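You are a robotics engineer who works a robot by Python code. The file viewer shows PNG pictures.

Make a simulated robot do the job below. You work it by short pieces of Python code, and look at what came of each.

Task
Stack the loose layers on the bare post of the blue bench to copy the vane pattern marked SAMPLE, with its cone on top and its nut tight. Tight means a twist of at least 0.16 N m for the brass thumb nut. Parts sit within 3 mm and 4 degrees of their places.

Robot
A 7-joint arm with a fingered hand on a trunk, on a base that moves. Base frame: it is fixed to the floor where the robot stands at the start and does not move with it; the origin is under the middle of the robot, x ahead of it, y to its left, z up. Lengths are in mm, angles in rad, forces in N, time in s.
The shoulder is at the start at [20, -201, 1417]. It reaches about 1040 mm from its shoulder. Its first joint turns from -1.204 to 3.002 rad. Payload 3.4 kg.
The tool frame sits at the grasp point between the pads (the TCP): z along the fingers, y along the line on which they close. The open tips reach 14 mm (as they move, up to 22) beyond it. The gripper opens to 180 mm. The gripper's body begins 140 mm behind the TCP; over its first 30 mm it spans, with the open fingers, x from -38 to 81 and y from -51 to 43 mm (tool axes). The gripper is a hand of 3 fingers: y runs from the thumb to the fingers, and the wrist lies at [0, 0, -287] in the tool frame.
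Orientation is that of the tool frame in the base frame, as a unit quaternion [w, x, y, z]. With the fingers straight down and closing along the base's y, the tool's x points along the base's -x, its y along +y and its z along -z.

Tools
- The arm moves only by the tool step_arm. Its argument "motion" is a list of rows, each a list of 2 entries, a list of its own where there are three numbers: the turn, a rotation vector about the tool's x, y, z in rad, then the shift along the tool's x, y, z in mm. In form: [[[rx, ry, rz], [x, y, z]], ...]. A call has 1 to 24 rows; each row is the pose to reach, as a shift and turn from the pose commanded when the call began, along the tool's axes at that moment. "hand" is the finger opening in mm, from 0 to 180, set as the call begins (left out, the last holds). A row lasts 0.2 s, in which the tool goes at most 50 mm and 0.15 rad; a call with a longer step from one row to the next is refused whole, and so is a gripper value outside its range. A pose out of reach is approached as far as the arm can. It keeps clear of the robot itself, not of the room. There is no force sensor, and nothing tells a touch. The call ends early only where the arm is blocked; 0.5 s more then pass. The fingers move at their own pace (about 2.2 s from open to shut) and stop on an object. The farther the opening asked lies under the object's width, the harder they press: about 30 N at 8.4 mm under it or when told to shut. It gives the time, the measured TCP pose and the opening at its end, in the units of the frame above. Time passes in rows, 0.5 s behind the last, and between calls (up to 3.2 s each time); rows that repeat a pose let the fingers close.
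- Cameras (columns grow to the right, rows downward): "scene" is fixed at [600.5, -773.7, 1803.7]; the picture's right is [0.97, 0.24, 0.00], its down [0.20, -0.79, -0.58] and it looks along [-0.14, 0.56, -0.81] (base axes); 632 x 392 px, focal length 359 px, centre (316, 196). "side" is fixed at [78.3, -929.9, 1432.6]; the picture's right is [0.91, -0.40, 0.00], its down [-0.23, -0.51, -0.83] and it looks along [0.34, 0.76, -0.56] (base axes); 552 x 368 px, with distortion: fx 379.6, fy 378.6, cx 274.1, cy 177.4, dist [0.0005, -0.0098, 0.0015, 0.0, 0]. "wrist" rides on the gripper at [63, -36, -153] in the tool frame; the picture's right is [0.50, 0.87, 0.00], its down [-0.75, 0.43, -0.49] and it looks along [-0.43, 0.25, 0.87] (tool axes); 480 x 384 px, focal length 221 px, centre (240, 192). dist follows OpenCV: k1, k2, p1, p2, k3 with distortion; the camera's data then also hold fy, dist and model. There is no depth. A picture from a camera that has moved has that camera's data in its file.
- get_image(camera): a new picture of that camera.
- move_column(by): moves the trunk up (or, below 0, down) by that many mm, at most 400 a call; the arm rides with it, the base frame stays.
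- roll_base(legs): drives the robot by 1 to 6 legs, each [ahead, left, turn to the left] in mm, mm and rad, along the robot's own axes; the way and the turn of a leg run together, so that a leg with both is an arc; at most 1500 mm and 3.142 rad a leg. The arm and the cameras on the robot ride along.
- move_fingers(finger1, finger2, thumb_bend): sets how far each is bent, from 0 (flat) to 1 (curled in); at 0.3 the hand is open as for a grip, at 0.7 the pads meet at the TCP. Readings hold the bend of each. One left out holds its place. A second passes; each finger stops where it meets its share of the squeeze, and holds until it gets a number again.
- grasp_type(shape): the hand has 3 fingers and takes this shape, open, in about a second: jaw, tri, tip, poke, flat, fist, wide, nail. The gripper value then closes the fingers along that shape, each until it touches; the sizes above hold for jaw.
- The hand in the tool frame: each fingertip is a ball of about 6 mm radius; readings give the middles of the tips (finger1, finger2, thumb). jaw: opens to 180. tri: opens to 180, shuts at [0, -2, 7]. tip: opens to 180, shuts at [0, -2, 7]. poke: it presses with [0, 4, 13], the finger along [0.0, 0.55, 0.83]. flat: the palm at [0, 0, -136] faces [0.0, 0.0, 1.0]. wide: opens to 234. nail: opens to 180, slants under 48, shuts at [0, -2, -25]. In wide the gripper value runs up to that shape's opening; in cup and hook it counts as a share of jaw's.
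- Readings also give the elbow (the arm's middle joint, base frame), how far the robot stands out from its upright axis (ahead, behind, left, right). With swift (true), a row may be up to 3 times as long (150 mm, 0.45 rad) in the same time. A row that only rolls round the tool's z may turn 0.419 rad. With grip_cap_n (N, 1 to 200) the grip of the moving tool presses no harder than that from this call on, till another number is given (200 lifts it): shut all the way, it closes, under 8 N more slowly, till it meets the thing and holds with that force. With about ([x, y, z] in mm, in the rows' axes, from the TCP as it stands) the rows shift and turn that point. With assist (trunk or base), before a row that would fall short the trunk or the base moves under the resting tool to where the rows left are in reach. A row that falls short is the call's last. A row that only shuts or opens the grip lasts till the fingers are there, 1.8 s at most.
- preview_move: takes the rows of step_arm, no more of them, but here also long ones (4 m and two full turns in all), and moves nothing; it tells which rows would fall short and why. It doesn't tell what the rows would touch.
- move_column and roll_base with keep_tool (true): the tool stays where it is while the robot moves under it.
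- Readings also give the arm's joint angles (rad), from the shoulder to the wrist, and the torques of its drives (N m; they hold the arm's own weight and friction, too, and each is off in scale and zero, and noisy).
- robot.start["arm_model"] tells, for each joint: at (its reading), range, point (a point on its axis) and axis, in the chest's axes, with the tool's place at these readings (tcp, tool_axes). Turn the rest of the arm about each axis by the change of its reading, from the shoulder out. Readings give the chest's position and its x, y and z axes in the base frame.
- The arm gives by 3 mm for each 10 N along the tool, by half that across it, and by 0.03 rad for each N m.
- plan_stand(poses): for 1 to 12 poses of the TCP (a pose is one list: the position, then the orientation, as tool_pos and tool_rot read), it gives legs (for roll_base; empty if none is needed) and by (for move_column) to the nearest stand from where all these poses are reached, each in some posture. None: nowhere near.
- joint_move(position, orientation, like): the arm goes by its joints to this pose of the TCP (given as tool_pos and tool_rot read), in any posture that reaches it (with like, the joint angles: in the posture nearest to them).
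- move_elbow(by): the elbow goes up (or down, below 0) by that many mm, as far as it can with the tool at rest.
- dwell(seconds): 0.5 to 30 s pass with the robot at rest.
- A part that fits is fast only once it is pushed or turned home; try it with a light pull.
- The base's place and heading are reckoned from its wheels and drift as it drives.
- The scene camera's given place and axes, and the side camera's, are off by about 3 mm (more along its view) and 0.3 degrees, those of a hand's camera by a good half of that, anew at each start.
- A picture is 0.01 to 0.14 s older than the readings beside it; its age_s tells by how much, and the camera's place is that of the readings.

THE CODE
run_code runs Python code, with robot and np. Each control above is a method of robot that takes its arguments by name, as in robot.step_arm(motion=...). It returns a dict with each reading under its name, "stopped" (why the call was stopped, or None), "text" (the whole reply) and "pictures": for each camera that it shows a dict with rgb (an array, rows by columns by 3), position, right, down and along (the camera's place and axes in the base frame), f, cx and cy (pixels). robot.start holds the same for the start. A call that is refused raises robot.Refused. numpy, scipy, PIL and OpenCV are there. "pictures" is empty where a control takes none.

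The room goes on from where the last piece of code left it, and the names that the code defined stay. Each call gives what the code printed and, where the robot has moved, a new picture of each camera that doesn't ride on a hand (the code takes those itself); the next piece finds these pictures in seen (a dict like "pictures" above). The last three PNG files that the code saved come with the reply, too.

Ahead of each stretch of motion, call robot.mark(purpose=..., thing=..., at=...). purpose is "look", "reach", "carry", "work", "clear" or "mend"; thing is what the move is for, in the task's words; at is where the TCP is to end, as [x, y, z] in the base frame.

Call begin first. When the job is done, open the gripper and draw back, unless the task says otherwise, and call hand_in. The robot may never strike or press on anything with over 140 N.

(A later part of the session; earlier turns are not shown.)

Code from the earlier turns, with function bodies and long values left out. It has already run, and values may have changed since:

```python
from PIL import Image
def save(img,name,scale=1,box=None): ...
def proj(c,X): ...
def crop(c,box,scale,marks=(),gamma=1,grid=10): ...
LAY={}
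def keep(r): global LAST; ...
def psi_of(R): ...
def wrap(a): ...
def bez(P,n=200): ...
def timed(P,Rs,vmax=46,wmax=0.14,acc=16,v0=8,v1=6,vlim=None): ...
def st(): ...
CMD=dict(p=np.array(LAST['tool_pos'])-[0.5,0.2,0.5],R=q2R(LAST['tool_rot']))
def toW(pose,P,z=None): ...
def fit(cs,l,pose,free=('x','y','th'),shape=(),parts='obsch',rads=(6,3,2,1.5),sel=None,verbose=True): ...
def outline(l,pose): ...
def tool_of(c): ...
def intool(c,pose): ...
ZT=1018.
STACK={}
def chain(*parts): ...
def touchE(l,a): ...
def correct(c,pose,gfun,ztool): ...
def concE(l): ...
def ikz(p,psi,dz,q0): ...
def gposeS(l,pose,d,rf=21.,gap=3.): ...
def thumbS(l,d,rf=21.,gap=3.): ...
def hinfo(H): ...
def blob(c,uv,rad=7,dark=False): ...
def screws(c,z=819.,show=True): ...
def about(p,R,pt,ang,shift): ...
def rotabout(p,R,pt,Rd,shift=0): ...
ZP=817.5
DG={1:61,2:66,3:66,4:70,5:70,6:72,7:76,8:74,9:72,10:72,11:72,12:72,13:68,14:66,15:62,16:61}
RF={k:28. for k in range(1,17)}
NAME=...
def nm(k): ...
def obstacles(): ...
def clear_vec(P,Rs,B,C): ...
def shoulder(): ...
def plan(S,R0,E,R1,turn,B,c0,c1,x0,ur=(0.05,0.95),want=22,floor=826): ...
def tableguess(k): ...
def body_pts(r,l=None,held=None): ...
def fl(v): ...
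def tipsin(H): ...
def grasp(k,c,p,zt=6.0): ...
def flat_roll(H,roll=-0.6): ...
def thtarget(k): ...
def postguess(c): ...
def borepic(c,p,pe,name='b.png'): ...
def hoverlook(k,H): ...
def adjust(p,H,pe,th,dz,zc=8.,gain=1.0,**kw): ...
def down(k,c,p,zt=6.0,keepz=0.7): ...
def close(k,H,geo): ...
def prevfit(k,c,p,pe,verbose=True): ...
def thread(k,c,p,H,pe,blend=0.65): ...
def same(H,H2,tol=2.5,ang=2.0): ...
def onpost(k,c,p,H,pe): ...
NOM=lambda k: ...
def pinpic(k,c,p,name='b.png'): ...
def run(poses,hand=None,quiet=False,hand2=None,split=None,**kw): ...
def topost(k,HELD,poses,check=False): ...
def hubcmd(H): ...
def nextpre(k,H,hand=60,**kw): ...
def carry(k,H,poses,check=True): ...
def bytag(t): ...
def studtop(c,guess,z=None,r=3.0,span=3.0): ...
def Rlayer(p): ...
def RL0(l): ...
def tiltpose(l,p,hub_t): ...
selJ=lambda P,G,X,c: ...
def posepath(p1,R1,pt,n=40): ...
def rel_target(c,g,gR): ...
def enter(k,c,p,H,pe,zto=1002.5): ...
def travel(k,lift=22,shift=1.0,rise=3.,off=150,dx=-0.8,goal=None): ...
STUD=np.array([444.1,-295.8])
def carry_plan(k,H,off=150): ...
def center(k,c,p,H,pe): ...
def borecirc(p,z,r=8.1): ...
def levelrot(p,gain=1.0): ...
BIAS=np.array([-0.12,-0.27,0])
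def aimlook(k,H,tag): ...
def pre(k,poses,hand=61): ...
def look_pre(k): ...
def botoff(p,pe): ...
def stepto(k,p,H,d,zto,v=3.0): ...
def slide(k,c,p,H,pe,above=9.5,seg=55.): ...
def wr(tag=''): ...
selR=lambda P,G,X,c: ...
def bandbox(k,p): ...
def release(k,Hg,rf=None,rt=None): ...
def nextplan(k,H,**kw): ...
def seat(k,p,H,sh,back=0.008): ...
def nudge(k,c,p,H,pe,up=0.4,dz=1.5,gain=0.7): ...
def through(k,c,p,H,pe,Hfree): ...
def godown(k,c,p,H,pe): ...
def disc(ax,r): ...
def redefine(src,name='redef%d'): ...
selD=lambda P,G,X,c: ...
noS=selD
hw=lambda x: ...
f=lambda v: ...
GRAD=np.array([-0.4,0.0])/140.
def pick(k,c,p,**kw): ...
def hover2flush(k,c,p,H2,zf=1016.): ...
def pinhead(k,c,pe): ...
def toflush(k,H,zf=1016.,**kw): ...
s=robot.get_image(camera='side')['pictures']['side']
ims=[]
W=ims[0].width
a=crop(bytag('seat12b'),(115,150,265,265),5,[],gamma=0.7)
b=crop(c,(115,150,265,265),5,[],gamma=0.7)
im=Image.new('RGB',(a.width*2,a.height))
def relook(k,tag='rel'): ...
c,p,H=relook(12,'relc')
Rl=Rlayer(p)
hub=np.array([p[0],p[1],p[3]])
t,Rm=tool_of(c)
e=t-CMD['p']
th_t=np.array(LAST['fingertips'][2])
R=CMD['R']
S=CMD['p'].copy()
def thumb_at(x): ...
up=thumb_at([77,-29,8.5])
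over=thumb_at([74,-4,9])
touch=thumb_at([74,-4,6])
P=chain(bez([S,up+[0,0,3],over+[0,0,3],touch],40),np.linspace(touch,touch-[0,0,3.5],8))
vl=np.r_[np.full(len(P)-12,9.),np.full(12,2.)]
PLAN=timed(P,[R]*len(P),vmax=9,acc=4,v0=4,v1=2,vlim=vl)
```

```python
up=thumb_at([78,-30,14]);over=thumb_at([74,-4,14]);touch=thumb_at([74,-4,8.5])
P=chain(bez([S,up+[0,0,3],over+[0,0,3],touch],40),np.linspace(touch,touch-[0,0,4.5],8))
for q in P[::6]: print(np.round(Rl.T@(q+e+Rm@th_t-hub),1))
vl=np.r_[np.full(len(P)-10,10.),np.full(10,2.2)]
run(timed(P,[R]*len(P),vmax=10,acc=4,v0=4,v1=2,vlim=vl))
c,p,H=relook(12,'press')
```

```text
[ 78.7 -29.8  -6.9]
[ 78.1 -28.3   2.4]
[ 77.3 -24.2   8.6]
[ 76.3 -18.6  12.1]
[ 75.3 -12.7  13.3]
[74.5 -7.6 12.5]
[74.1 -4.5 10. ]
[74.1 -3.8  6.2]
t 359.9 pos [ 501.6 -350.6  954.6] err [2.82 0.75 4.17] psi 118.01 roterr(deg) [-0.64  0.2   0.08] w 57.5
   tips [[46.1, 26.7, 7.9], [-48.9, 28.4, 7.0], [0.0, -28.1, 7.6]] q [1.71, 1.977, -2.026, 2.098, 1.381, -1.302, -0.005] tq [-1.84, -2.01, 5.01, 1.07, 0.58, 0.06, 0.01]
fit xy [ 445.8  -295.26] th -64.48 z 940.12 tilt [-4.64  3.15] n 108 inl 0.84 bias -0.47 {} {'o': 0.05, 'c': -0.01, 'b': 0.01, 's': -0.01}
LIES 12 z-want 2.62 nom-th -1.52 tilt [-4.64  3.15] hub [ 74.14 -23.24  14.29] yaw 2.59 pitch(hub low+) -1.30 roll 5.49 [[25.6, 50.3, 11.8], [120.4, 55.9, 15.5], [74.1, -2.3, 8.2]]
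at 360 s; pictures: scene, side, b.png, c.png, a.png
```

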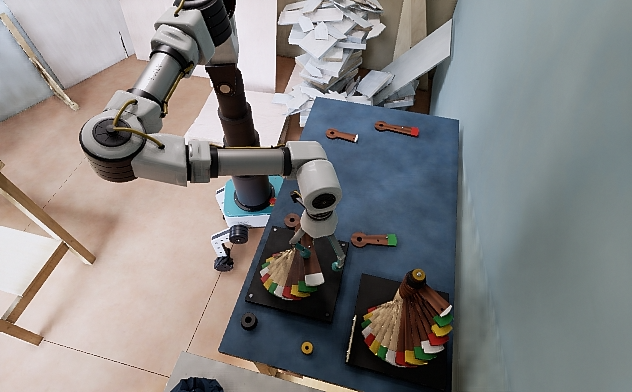

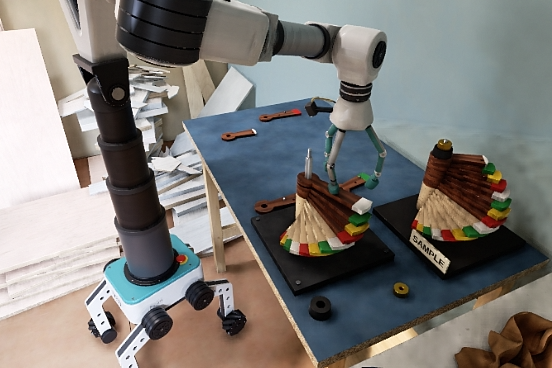

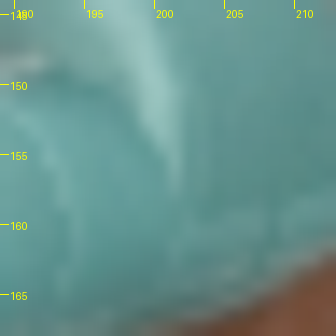

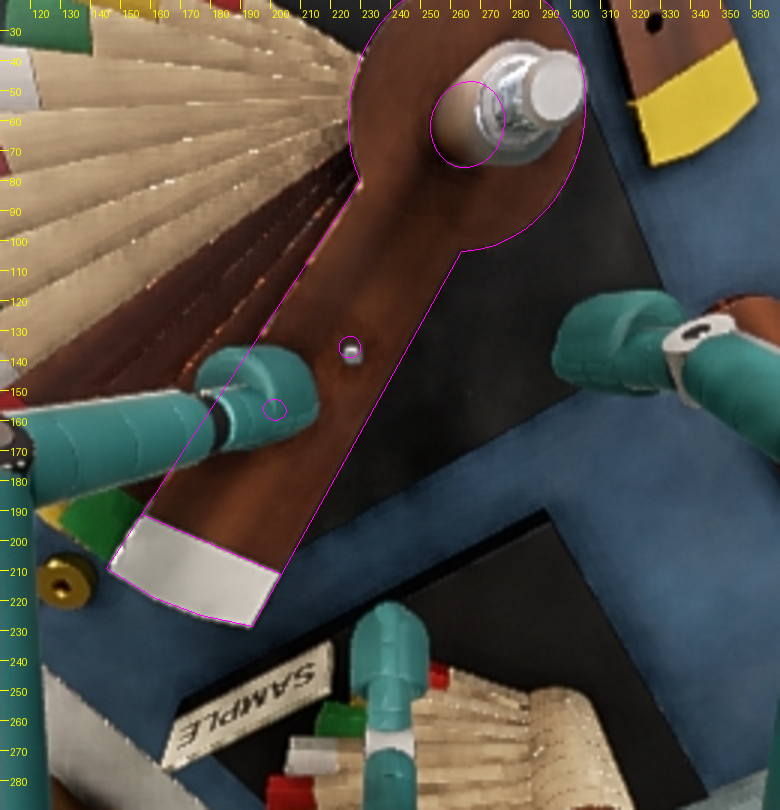

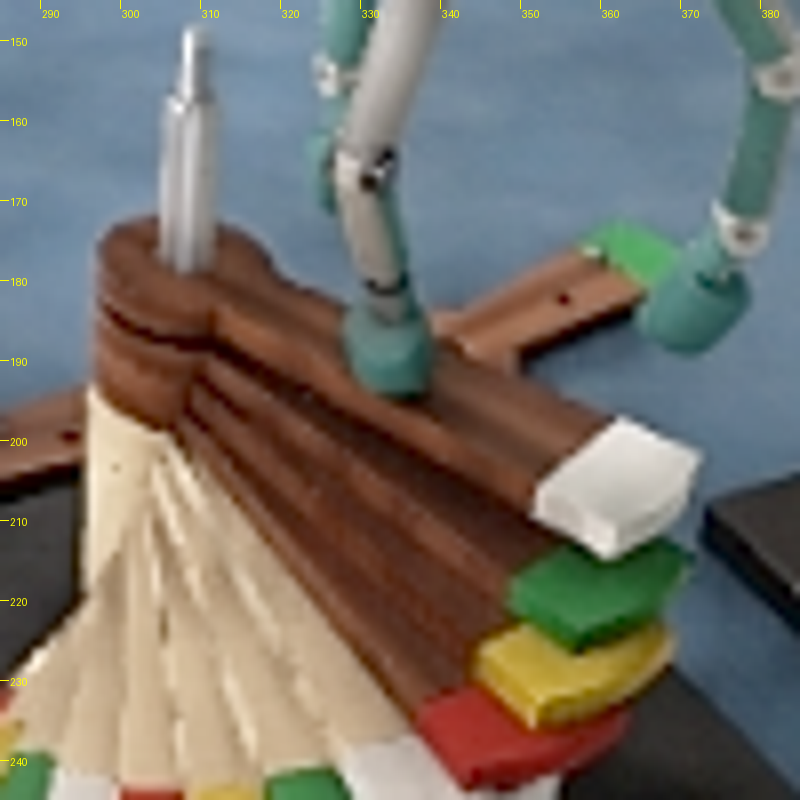

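```python
s=robot.get_image(camera='side')['pictures']['side'];s2=robot.get_image(camera='scene')['pictures']['scene']
def avgpic(cam,n=6):
    cs=[robot.get_image(camera=cam)['pictures'][cam] for _ in range(n)];c0=dict(cs[0]);c0['rgb']=np.mean([x['rgb'] for x in cs],0).round().astype(np.uint8);return c0
s=avgpic('side');s2=avgpic('scene')
def bandtop(k,p):
    l=LAY[k];L=l['L'];hw=lambda x:l['w0']+l['k']*x;xb=L-l['band']
    return toW(p,np.array([[xb,hw(xb)],[xb,-hw(xb)],[L-4,-hw(L-4)],[L,-8],[L,8],[L-4,hw(L-4)],[xb,hw(xb)]]))
def band3(k,p):
    l=LAY[k];L=l['L'];hw=lambda x:l['w0']+l['k']*x;t=bandtop(k,p);n=Rlayer(p)[:,2]
    return [t,np.array([t[2],t[2]-10*n])]
P12=p.copy();P12[4]=np.radians(-3.5)
marks=sum([band3(j,STACK[j]) for j in (7,8,9,10,11)],[])+band3(12,P12)
a=crop(s,(315,185,378,258),12,[],gamma=0.7);b=crop(s,(315,185,378,258),12,marks,gamma=0.7)
im=Image.new('RGB',(a.width*2,a.height));im.paste(a,(0,0));im.paste(b,(a.width,0));im.save('a.png')
a=crop(s2,(270,225,335,302),11,[],gamma=0.7);b=crop(s2,(270,225,335,302),11,marks,gamma=0.7)
im=Image.new('RGB',(a.width*2,a.height));im.paste(a,(0,0));im.paste(b,(a.width,0));im.save('b.png')
for j in range(7,13): print(j,STACK[j][:2],np.degrees(STACK[j][[2,4,5]]),STACK[j][3]-ZP-10*j)
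```

```text
7 [ 445.6 -295.6] [-101.15    0.      1.55] 0.6000000000000227
8 [ 446.06 -295.71] [-93.86   0.     1.81] 0.14036873951386042
9 [ 444.9  -295.45] [-86.6    0.     2.45] 0.7000000000000455
10 [ 445.65 -295.11] [-78.7   0.    3.1] 1.1016841410571487
11 [ 444.98 -295.67] [-72.45   0.     3.46] 2.303394792907966
12 [ 445.27 -295.75] [-64.95   0.     2.72] 5.049186666451874
at 360 s; pictures: a.png, b.png
```

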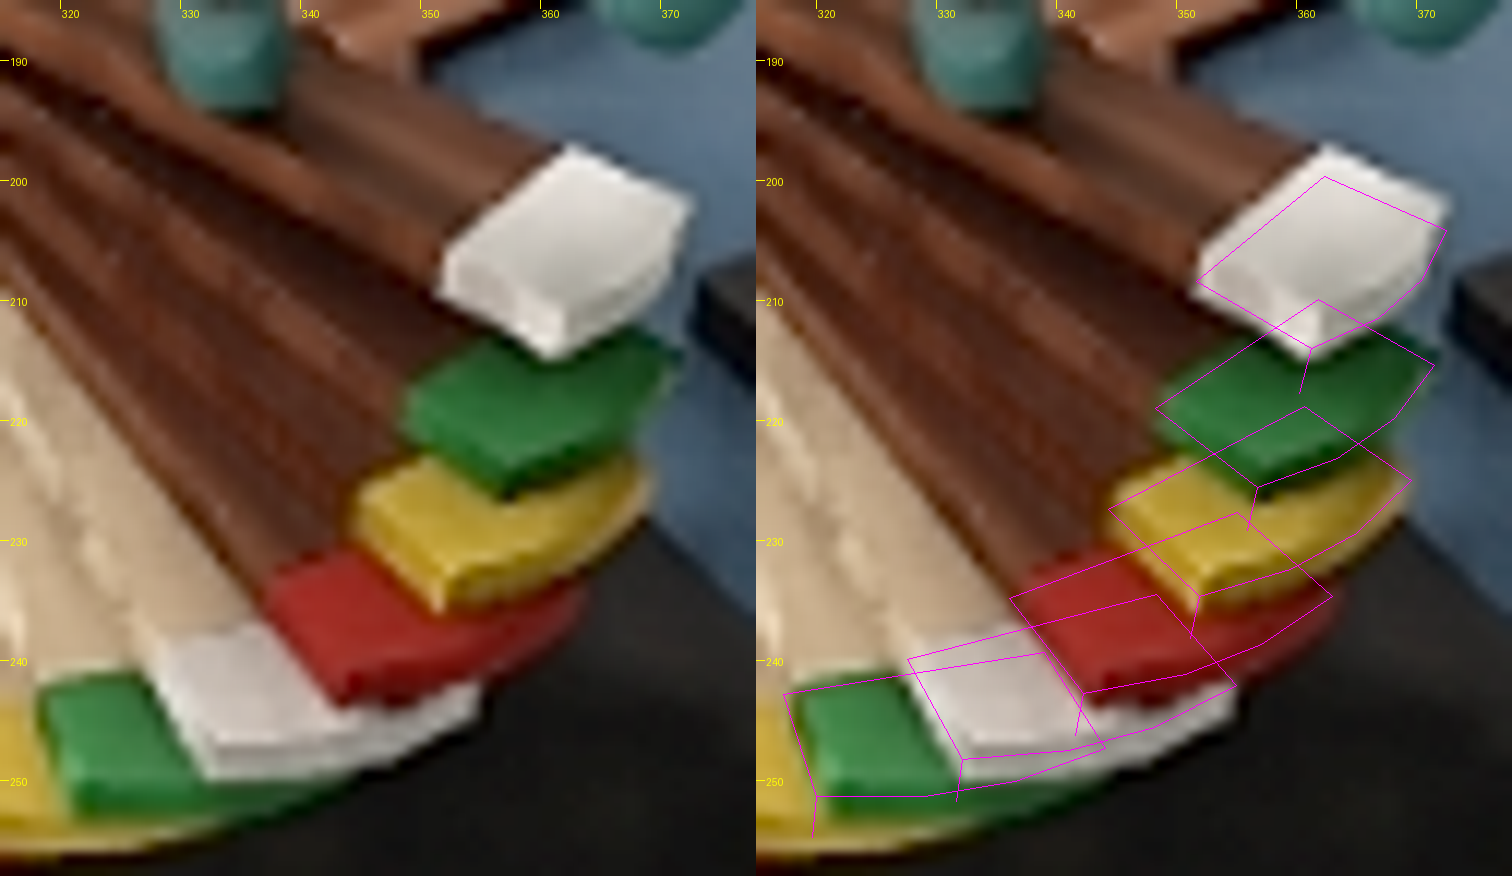

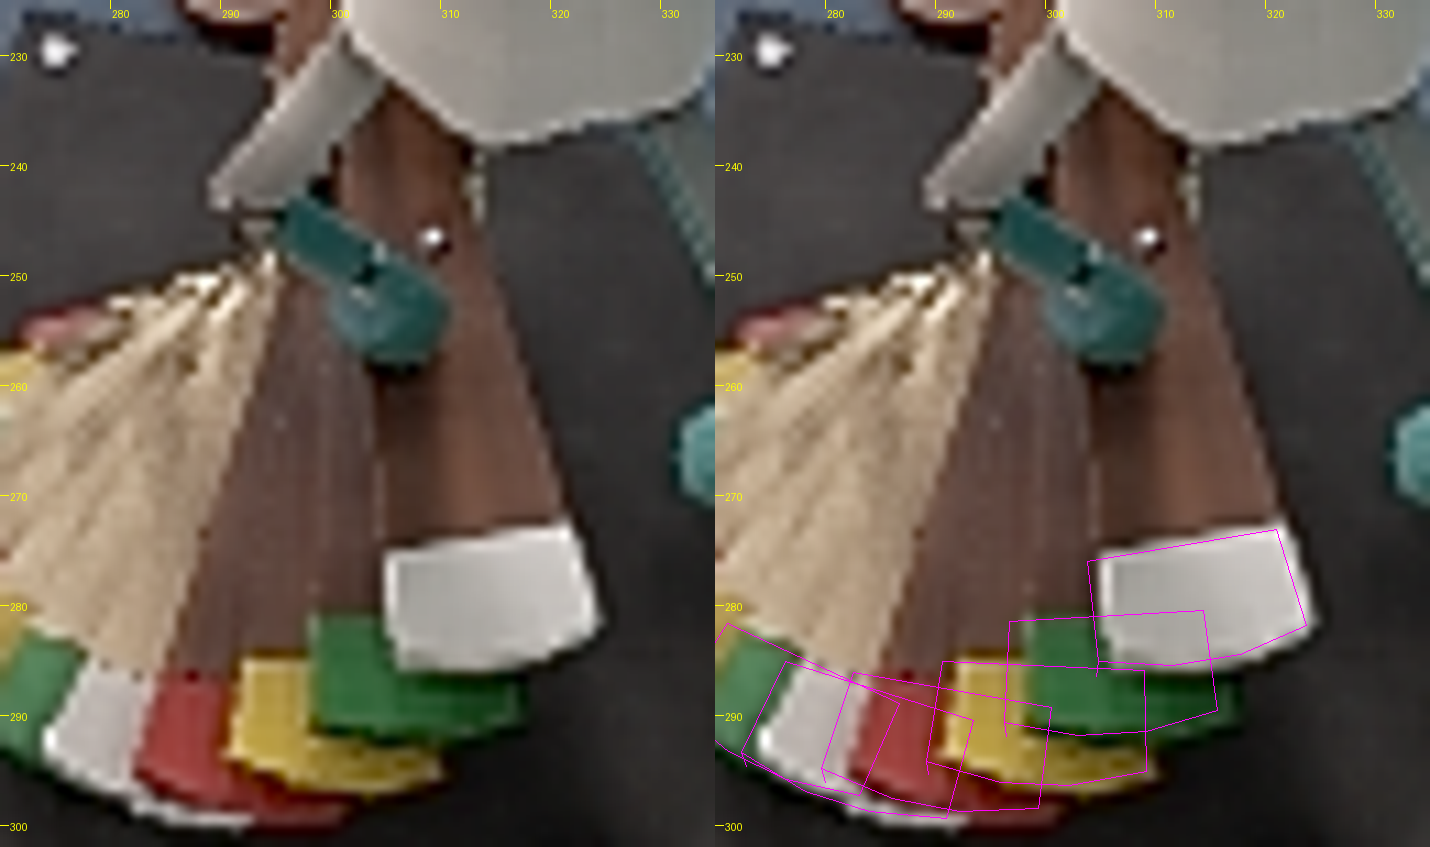

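```python
ims=[]
for t in ('flush12','slide12_1','seat12','relc12','press12'):
    cc=bytag(t);ps,rr,_=studtop(cc,STUD+[0.7,0.3],span=3.5) if t!='slide12_1' or True else (STUD,0,0)
    print(t,'stud',ps,'r %.2f'%rr,cc['position'])
    q=STACK[11].copy();q[:2]=ps+[0.1,-0.3];q[3]=929.3;q[5]=np.radians(3.2)
    u=proj(cc,toW(q,np.array([[152,-23.]])))[0].astype(int);box=(u[0]-22,u[1]-24,u[0]+30,u[1]+28)
    mk=[]
    for d in(-1,0,1):
        q2=q.copy();q2[2]=np.radians(-72.5+d);mk.append(bandtop(11,q2)[:4])
    ims.append(crop(cc,box,9,mk,gamma=0.7,grid=0))
W=ims[0].width;im=Image.new('RGB',(W*3,W*2))
for i,x in enumerate(ims): im.paste(x,((i%3)*W,(i//3)*W))
im.save('a.png')
for t,g in (('seat12',[445,-295.7,np.radians(-65.6),940.4,-0.012,0.04]),('relc12',[445.5,-294.1,np.radians(-65),941,-0.07,0.04])):
    cc=bytag(t);ps,_,_=studtop(cc,STUD+[0.7,0.3],span=3.5);pp,_=fit(cc,LAY[12],g,('x','y','th','z','a','b'),sel=noS,verbose=False)
    l=LAY[12];hb=toW(pp,np.array([l['rh']*np.array([np.cos(l['ah']),np.sin(l['ah'])])]))[0]-10*Rlayer(pp)[:,2]
    d=hb[:2]-ps;print(t,'hole bottom r %.2f ang %.2f z %.1f'%(np.linalg.norm(d),np.degrees(np.arctan2(d[1],d[0])),hb[2]),'hub-stud',pp[:2]-ps)
```

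```text
flush12 stud [ 445.41 -294.76] r 2.73 [ 409.82 -326.32 1176.16]
slide12_1 stud [ 445.21 -294.83] r 2.90 [ 409.32 -327.27 1105.84]
seat12 stud [ 444.94 -295.05] r 2.84 [ 411.19 -332.31 1096.98]
relc12 stud [ 445.18 -293.94] r 2.91 [ 415.13 -332.11 1095.67]
press12 stud [ 445.07 -295.02] r 2.88 [ 439.42 -317.16 1107.14]
seat12 hole bottom r 80.99 ang -68.39 z 927.2 hub-stud [1.04 0.35]
relc12 hole bottom r 81.30 ang -68.82 z 928.3 hub-stud [ 0.35 -0.16]
at 360 s; pictures: a.png
```

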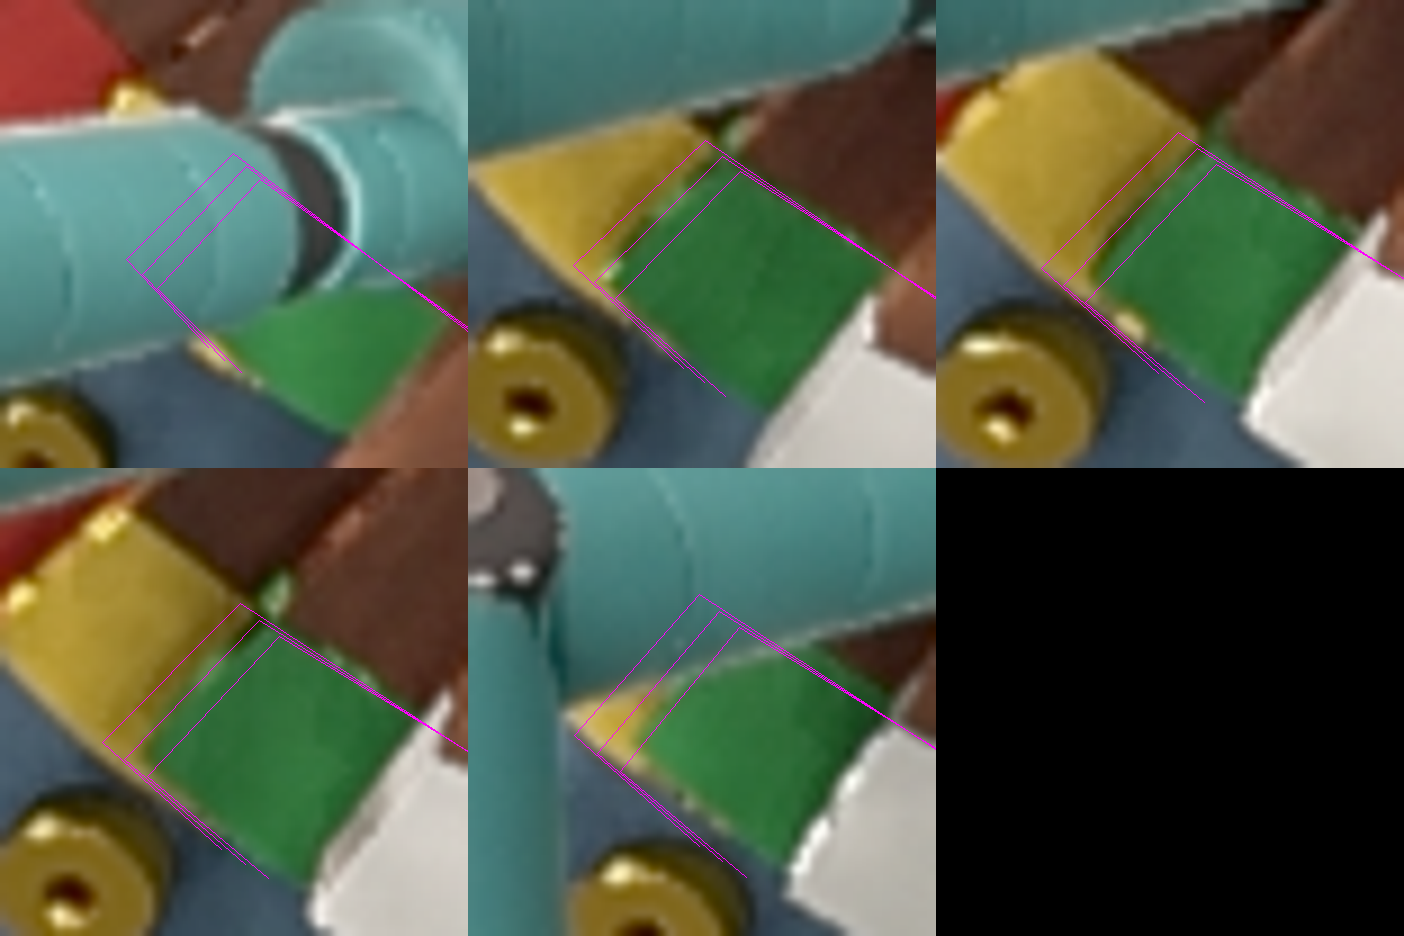

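```python
Rl=Rlayer(p);hub=np.array([p[0],p[1],p[3]+0.8]);Rm=CMD['R'];e=np.array([0.9,1.0,-0.8]);R=CMD['R'];S=CMD['p'].copy();th_t=np.array([-0.2,-29.2,7.2])
def thumb_at(x): return hub+Rl@np.array(x,float)-Rm@th_t-e
touch=thumb_at([9,-19.5,8.5])
robot.mark(purpose='work',thing=nm(12),at=fl(touch-[0,0,4]))
P=chain(bez([S,thumb_at([74,-4,22]),thumb_at([66,-22,16]),thumb_at([9,-20,22]),touch],50),np.linspace(touch,touch-[0,0,4.5],8))
for q in P[::6]: print(np.round(Rl.T@(q+e+Rm@th_t-hub),1))
vl=np.r_[np.full(len(P)-10,16.),np.full(10,2.2)]
run(timed(P,[R]*len(P),vmax=16,acc=5,v0=4,v1=2,vlim=vl))
c=wr('press12b');s=avgpic('side',3);crop(s,(285,135,385,245),8,[],gamma=0.65).save('a.png');save(c['rgb'],'c.png',2)
```

```text
[73.9 -4.3  4.6]
[73.  -5.5 11.2]
[69.2 -8.6 15. ]
[ 62.1 -12.2  17. ]
[ 51.7 -15.5  17.8]
[ 39.  -18.   17.7]
[ 25.9 -19.4  16.6]
[ 14.8 -19.7  14.2]
[  9.1 -19.5   9.6]
[  9.2 -19.2   5.3]
t 363.2 pos [ 458.6 -298.3  955. ] err [0.85 1.1  0.36] psi 117.86 roterr(deg) [-0.19  0.06 -0.08] w 57.5
   tips [[46.1, 26.7, 7.9], [-48.9, 28.4, 7.0], [0.4, -27.7, 8.2]] q [1.677, 2.047, -2.046, 2.306, 1.3, -1.3, 0.141] tq [-1.54, -1.41, 7.48, 0.91, -0.53, -0.04, 0.01]
at 363 s; pictures: scene, side, a.png, c.png
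```

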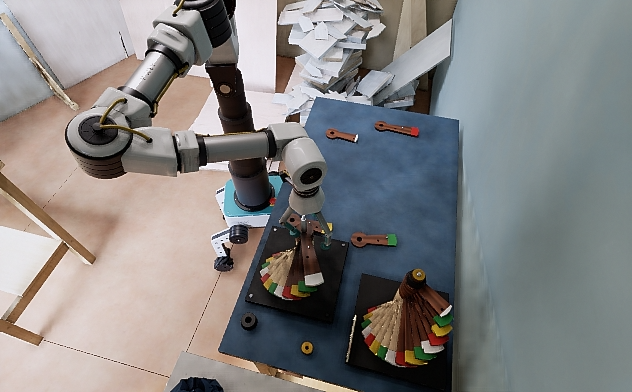

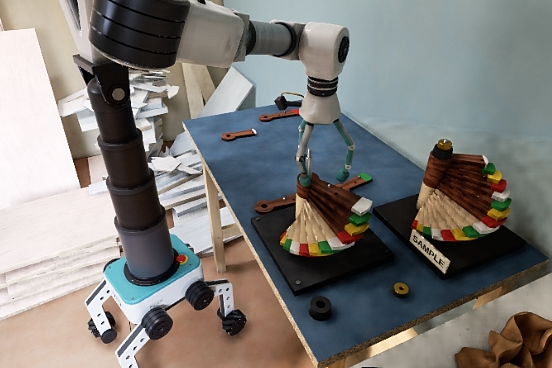

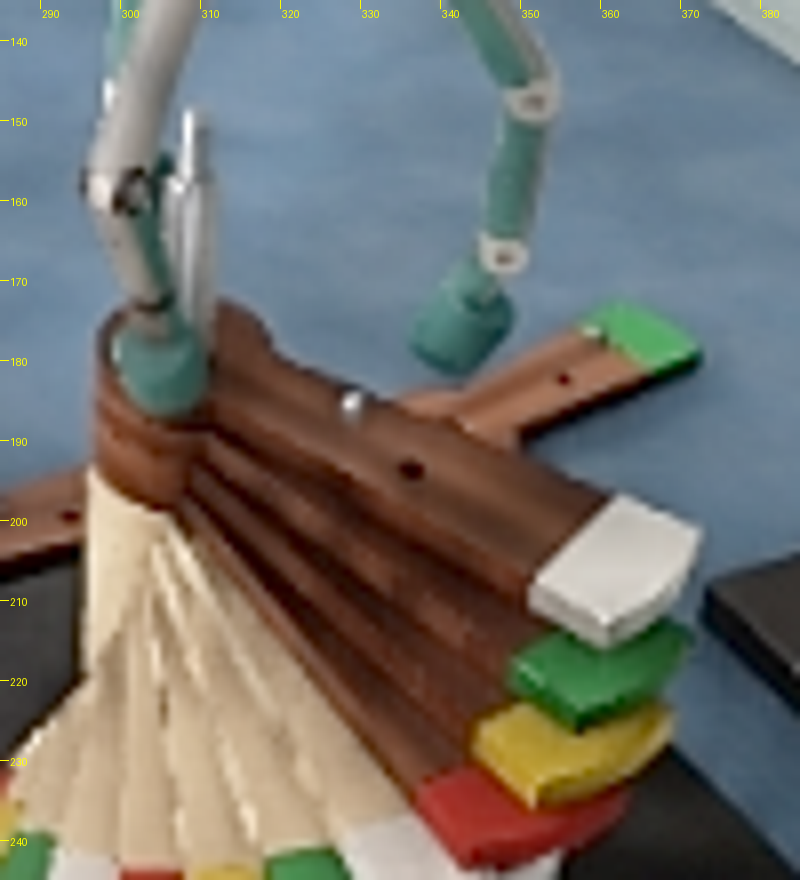

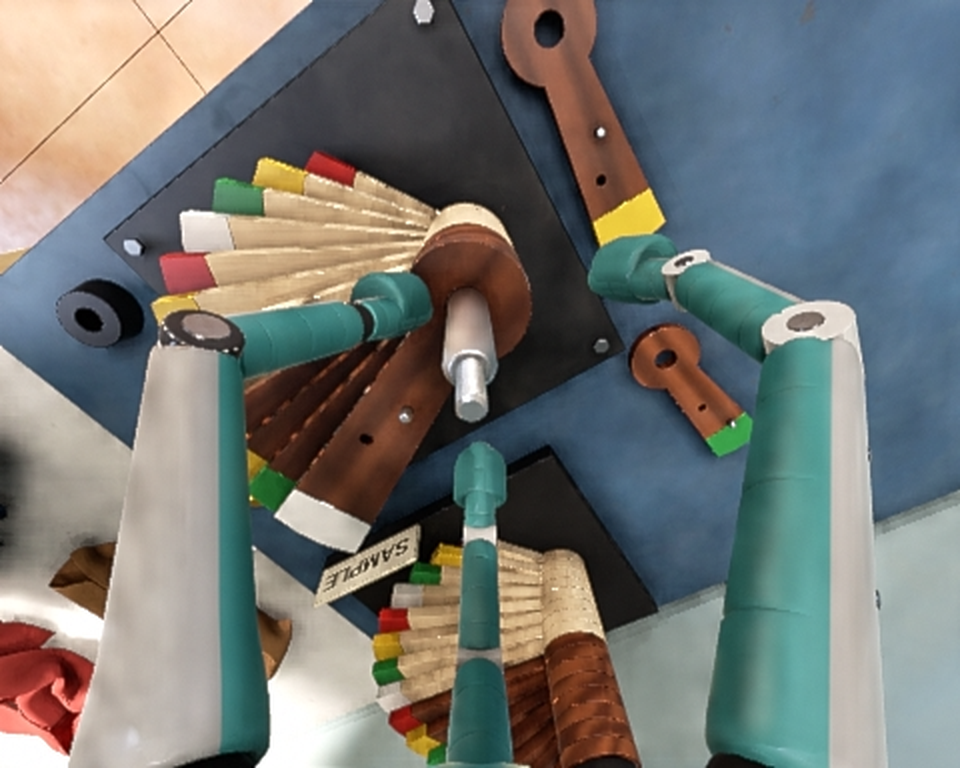

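```python
ps,rr,_=studtop(c,STUD+[0.7,0.3],span=3.5);print(ps,rr)
g=np.array([*ps,np.radians(-65),938.8,-0.02,0.05])
selV=lambda P,G,X,c:(G!='S')&(G!='b')&~((G=='o')&(P[:,1]<4))
p,_=fit(c,LAY[12],g,('x','y','th','z','a','b'),sel=selV,rads=(4,3,2,1.5))
p2,_=fit(c,LAY[12],g,('th','z','b'),sel=selV,rads=(4,3,2,1.5))
crop(c,(120,100,280,290),5,outline(LAY[12],p2),gamma=0.7).save('a.png')
print(pinhead(12,c,ps) if False else '')
```

```text
[ 445.46 -294.94] 2.8209033222849897
fit xy [ 445.3 -296.1] th -65.24 z 938.39 tilt [3.83 1.88] n 95 inl 0.89 bias -0.03 {} {'o': 0.0, 'h': -0.02, 'c': -0.01, 's': 0.03}
fit xy [ 445.46 -294.94] th -65.55 z 936.65 tilt [-1.15  0.21] n 95 inl 0.73 bias -0.00 {} {'o': -0.03, 'h': -0.02, 'c': 0.63, 's': 0.01}
at 363 s; pictures: a.png
```

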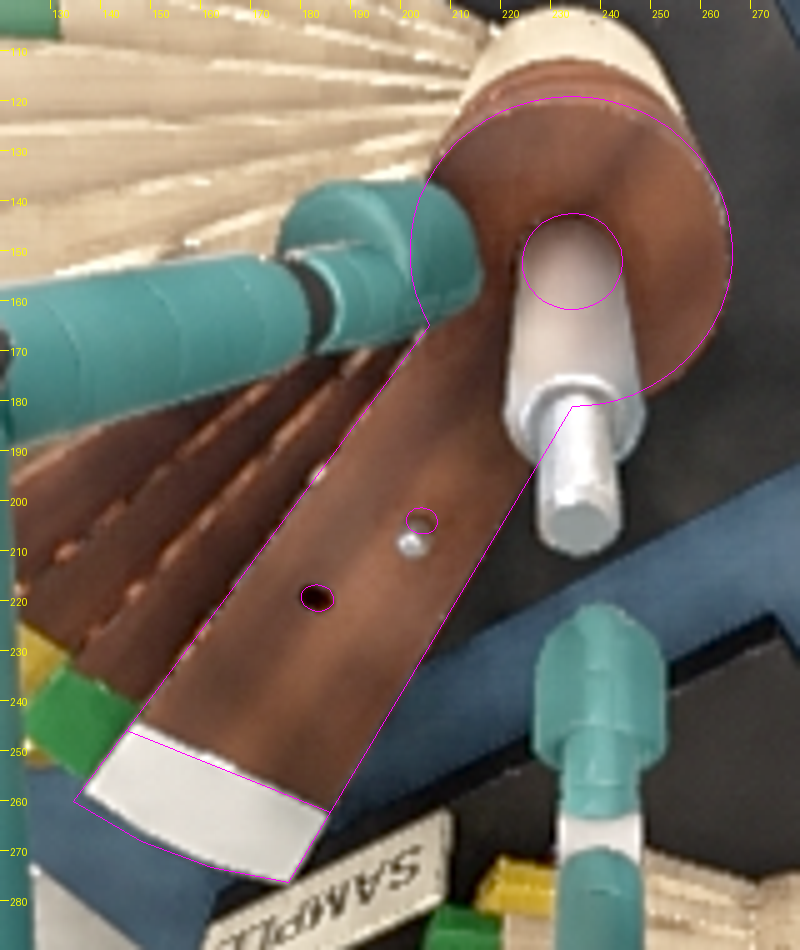

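```python
STACK[12]=np.array([445.3,-295.6,np.radians(-65.25),938.6,np.radians(2.8),np.radians(2.4)])
def travel2(k,c0,x0,lift=20,off=150,goal=None,r=42,want=22):
    if goal is None: g,gR=gposeS(LAY[k],tableguess(k),DG[k],RF[k]);g[2]=845
    else: g,gR=goal
    S0_=CMD['p'].copy();R0=CMD['R'];S=S0_+[0,0,lift]
    turn=(psi_of(gR)-psi_of(R0)+np.radians(off))%(2*np.pi)-np.radians(off)
    P,Rs=plan(S,R0,g,gR,turn,body_pts(r),np.array(c0,float),np.array([0,0,60.]),x0,ur=(0.1,0.97),want=want)
    P0=np.linspace(S0_,S,15);PP=chain(P0,P);RR=np.r_[[R0]*14,Rs];print('turn',np.degrees(turn))
    return timed(PP,RR,v0=6,v1=7,acc=14)
poses=travel2(13,[0,0,110],[[[500,-260,1100],[640,100,980]],[[520,-250,1080],[600,0,1000]]],lift=45,r=48)
for q,Q in poses: print(q,round(np.degrees(psi_of(Q))),'post in tool',(Q.T@(np.r_[STUD,ZT]-q)).round(0))
```

```text
len 717 pen 0.0 minclear 1.5 zmax 1037
turn 64.81283770645614
[ 457.75 -299.4   967.63] 118 post in tool [ 11.  -9. -50.]
[ 457.75 -299.4   994.61] 118 post in tool [ 10. -10. -23.]
[ 464.42 -285.76 1030.1 ] 118 post in tool [  0. -23.  12.]
[ 483.05 -245.04 1037.2 ] 118 post in tool [-27. -59.  17.]
[ 500.89 -203.13 1031.21] 120 post in tool [-52. -96.   9.]
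[ 517.56 -161.4  1021.56] 125 post in tool [ -69. -137.   -2.]
[ 533.31 -119.65 1010.53] 130 post in tool [ -76. -182.  -13.]
[548.28 -77.75 998.97] 136 post in tool [ -76. -229.  -25.]
[562.58 -35.67 987.24] 142 post in tool [ -68. -277.  -36.]
[576.32   6.6  975.49] 147 post in tool [ -52. -325.  -48.]
[589.58  49.   963.71] 153 post in tool [ -27. -373.  -59.]
[602.45  91.49 951.78] 158 post in tool [   6. -418.  -70.]
[614.99 133.98 939.49] 164 post in tool [  47. -460.  -81.]
[627.28 176.32 926.49] 170 post in tool [  96. -497.  -93.]
[639.36 218.3  912.21] 175 post in tool [ 153. -528. -107.]
[651.22 259.48 895.58] -180 post in tool [ 210. -554. -123.]
[661.53 294.89 876.38] -178 post in tool [ 243. -581. -142.]
[667.45 314.85 857.95] -177 post in tool [ 252. -599. -160.]
[668.81 319.34 845.  ] -177 post in tool [ 254. -604. -173.]
at 363 s; pictures: none, as the robot has not moved
```

```python
poses=travel2(13,[0,15,45],[[[480,-230,1100],[640,100,980]],[[520,-200,1080],[600,0,1000]]],lift=84,r=48)
for q,Q in poses[:7]: print(q,round(np.degrees(psi_of(Q))),'post in tool',(Q.T@(np.r_[STUD,ZT]-q)).round(0))
robot.mark(purpose='clear',thing=nm(12),at=fl(poses[3][0]))
assert min((Q.T@(np.r_[STUD,ZT]-q))[2] for q,Q in poses[3:6] if np.linalg.norm(q[:2]-CMD['p'][:2])>4 and np.linalg.norm(q[:2]-STUD)<70)>22
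c,p,ok=pre(13,poses)
s=avgpic('side',3);crop(s,(285,160,385,255),8,[],gamma=0.65).save('b.png')
```

```text
len 702 pen 0.0 minclear 15.0 zmax 1051
turn 64.81283770645614
[ 457.75 -299.4   967.22] 118 post in tool [ 12.  -9. -51.]
[ 457.75 -299.4   993.1 ] 118 post in tool [ 11. -10. -25.]
[ 457.75 -299.4  1032.2 ] 118 post in tool [  9. -11.  14.]
[ 471.67 -268.54 1051.23] 118 post in tool [-12. -38.  32.]
[ 490.91 -228.29 1046.46] 118 post in tool [-39. -74.  25.]
[ 508.69 -188.06 1037.42] 120 post in tool [ -61. -110.   15.]
[ 525.14 -147.7  1026.6 ] 125 post in tool [ -75. -152.    3.]
  elbow [398.0, -337.1, 1372.9] tcp [571.1, -23.2, 987.7]
  elbow [519.6, 20.5, 1281.5] tcp [670.5, 320.7, 840.5]
q [1.358, 0.232, -1.913, 1.258, 1.475, -1.141, -0.204] [[32.4, 18.1, 6.6], [-32.3, 18.9, 6.6], [-0.5, -36.5, 7.0]]
fit xy [592.9  313.92] th -0.68 z 808.31 tilt [0. 0.] n 189 inl 0.97 bias -0.41 {'w0': 12.043, 'k': 0.079, 'L': 146.546, 'rh': 56.364, 'ah': -3.621} {'h': -0.22, 'c': 0.01, 'b': 0.1, 's': -0.01, 'o': 0.06, 'S': 0.01}
pre ok True hub [77.82 -2.7  33.07] yaw 3.45 pitch(hub low+) 0.07 roll -0.07 [ 1.73  1.08 -3.72] pin below 56.0
at 369 s; pictures: scene, side, a.png, b.png
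```

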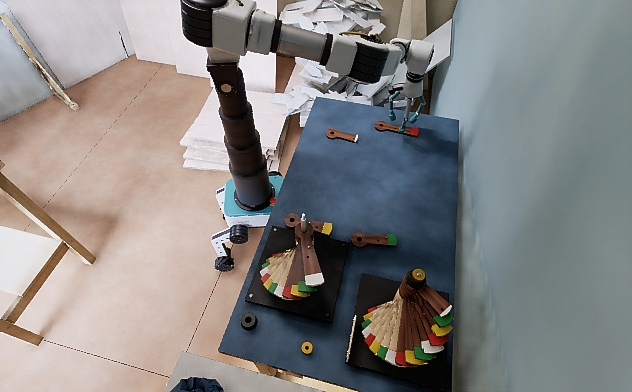

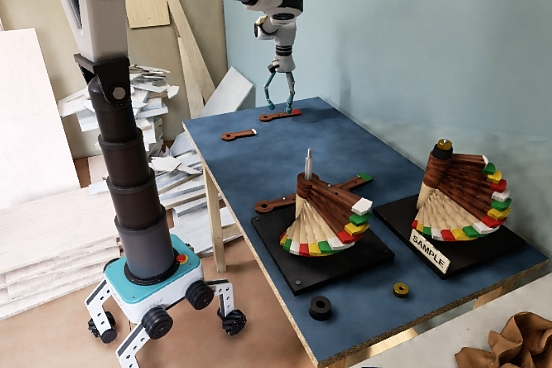

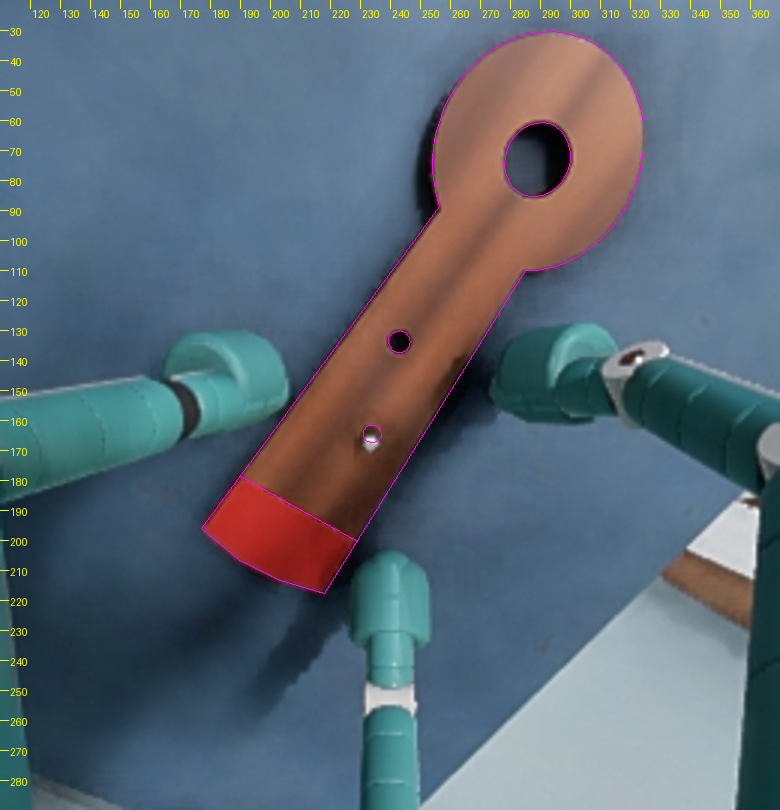

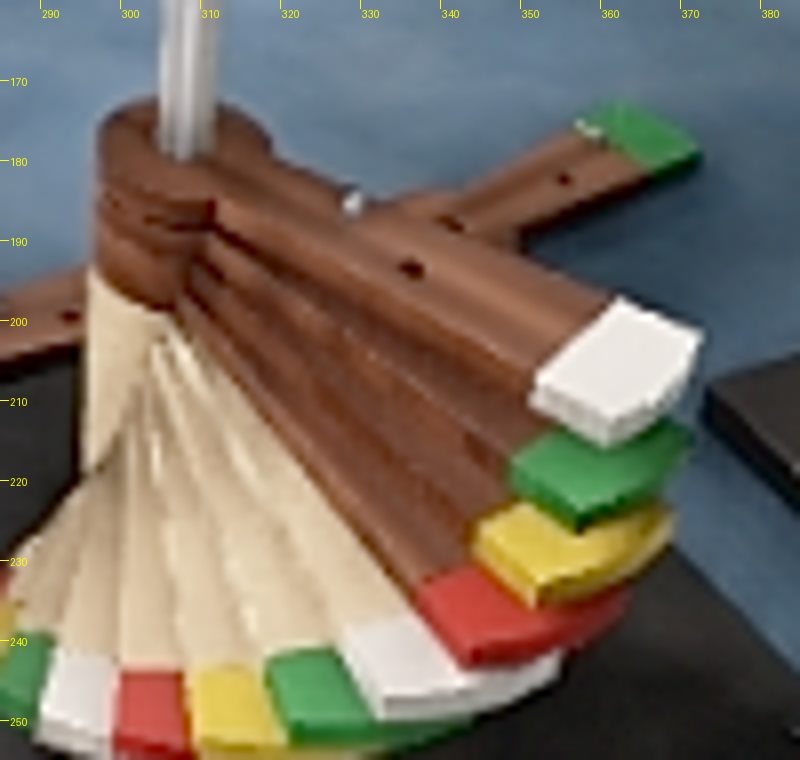

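```python
import inspect
print(DG,RF,NAME,GRAD,BIAS)
for k in STACK: print(k,np.round(STACK[k][[0,1,3]],1),np.degrees(STACK[k][[2,4,5]]).round(2))
for k in range(11,17): print(k,{a:(np.round(b,2) if not isinstance(b,str) else b) for a,b in LAY[k].items()})
```

```text
    assert -2<p[3]-ZP-10*k<4 and abs(np.degrees(p[5]))<4.5,'not flat'
    return c,p,H,g

{1: 61, 2: 66, 3: 66, 4: 71, 5: 71, 6: 76, 7: 76, 8: 76, 9: 76, 10: 76, 11: 76, 12: 76, 13: 74, 14: 73, 15: 70, 16: 61} {1: 28.0, 2: 28.0, 3: 28.0, 4: 37.0, 5: 37.0, 6: 37.0, 7: 37.0, 8: 37.0, 9: 37.0, 10: 37.0, 11: 37.0, 12: 37.0, 13: 37.0, 14: 37.0, 15: 37.0, 16: 22.0} {1: 'short light layer, red tip', 2: 'short light layer, yellow tip', 3: 'short light layer, green tip', 4: 'short light layer, white tip', 5: 'long light layer, red tip', 6: 'long light layer, yellow tip', 7: 'long light layer, green tip', 8: 'long light layer, white tip', 9: 'long dark layer, red tip', 10: 'long dark layer, yellow tip', 11: 'long dark layer, green tip', 12: 'long dark layer, white tip', 13: 'short dark layer, red tip', 14: 'short dark layer, yellow tip', 15: 'short dark layer, green tip', 16: 'short dark layer, white tip'} [-0.  0.] [-0.12 -0.27  0.  ]
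1 [ 444.  -294.6  827.1] [-143.59    0.      0.  ]
2 [ 443.9 -296.5  837.5] [-137.28    0.      0.  ]
3 [ 443.8 -295.6  847.6] [-130.33    0.      0.  ]
4 [ 444.5 -295.8  856.4] [-122.91    0.      0.  ]
5 [ 444.1 -295.8  866.5] [-115.73    0.      0.  ]
6 [ 444.2 -296.5  877.2] [-108.2    0.     0. ]
7 [ 445.6 -295.6  888.1] [-101.15    0.      1.55]
8 [ 446.1 -295.7  897.6] [-93.86   0.     1.81]
9 [ 444.9 -295.4  908.2] [-86.6    0.     2.45]
10 [ 445.6 -295.1  918.6] [-78.7   0.    3.1]
11 [ 445.  -295.7  929.8] [-72.45   0.     3.46]
12 [ 445.3 -295.6  938.6] [-65.25   2.8    2.4 ]
11 {'h': array([743.18,  21.82]), 'th': np.float64(-3.08), 'L': np.float64(168.49), 'rh': np.float64(52.97), 'rp': np.int64(81), 'ah': np.float64(-0.06), 'ap': np.float64(0.06), 'w0': np.float64(12.1), 'k': np.float64(0.08), 'band': np.float64(28.0), 'pose': array([739.36,  20.97,  -3.09, 808.83,   0.  ,   0.  ])}
12 {'h': array([358.18,  80.91]), 'th': np.float64(-0.04), 'L': np.float64(158.39), 'rh': np.float64(81.4), 'rp': np.int64(56), 'ah': np.float64(-0.06), 'ap': np.float64(0.06), 'w0': np.float64(12.05), 'k': np.float64(0.08), 'band': np.float64(28.0), 'pose': array([354.88,  82.68,  -0.04, 808.28,   0.  ,   0.  ])}
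13 {'h': array([596.82, 313.18]), 'th': np.float64(-0.03), 'L': np.float64(146.55), 'rh': np.float64(56.36), 'rp': np.int64(84), 'ah': np.float64(-0.06), 'ap': np.float64(0.06), 'w0': np.float64(12.04), 'k': np.float64(0.08), 'band': np.float64(28.0), 'pose': array([592.9 , 313.92,  -0.01, 808.31,   0.  ,   0.  ])}
14 {'h': array([ 377.27, -194.55]), 'th': np.float64(-0.03), 'L': np.float64(131.74), 'rh': np.int64(84), 'rp': np.int64(59), 'ah': np.float64(-0.06), 'ap': np.float64(0.06), 'w0': np.float64(12.1), 'k': np.float64(0.08), 'band': np.float64(28.0)}
15 {'h': array([ 601.36, -211.82]), 'th': np.float64(0.21), 'L': np.float64(115.2), 'rh': np.int64(59), 'rp': np.int64(87), 'ah': np.float64(-0.06), 'ap': np.float64(0.06), 'w0': np.float64(12.1), 'k': np.float64(0.08), 'band': np.float64(28.0)}
16 {'h': array([417.27, 225.  ]), 'th': np.float64(-0.05), 'L': np.float64(101.37), 'rh': np.int64(87), 'rp': np.int64(0), 'ah': np.float64(-0.06), 'ap': np.float64(0.06), 'w0': np.float64(12.1), 'k': np.float64(0.08), 'band': np.float64(11.0)}
at 369 s; pictures: none, as the robot has not moved
```

```python
s=robot.get_image(camera='scene');print(s.keys())
from PIL import Image
a=s['pictures']['scene'];Image.fromarray(a['rgb']).resize((1264,784),Image.LANCZOS).save('a.png')
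s=robot.get_image(camera='side');a=s['pictures']['side'];Image.fromarray(a['rgb']).resize((1380,920),Image.LANCZOS).save('b.png')
Image.fromarray(c['rgb']).resize((960,768),Image.LANCZOS).save('c.png')
```

```text
    assert -2<p[3]-ZP-10*k<4 and abs(np.degrees(p[5]))<4.5,'not flat'
    return c,p,H,g

dict_keys(['stopped', 'text', 'taken', 'pictures'])
at 369 s; pictures: a.png, b.png, c.png
```

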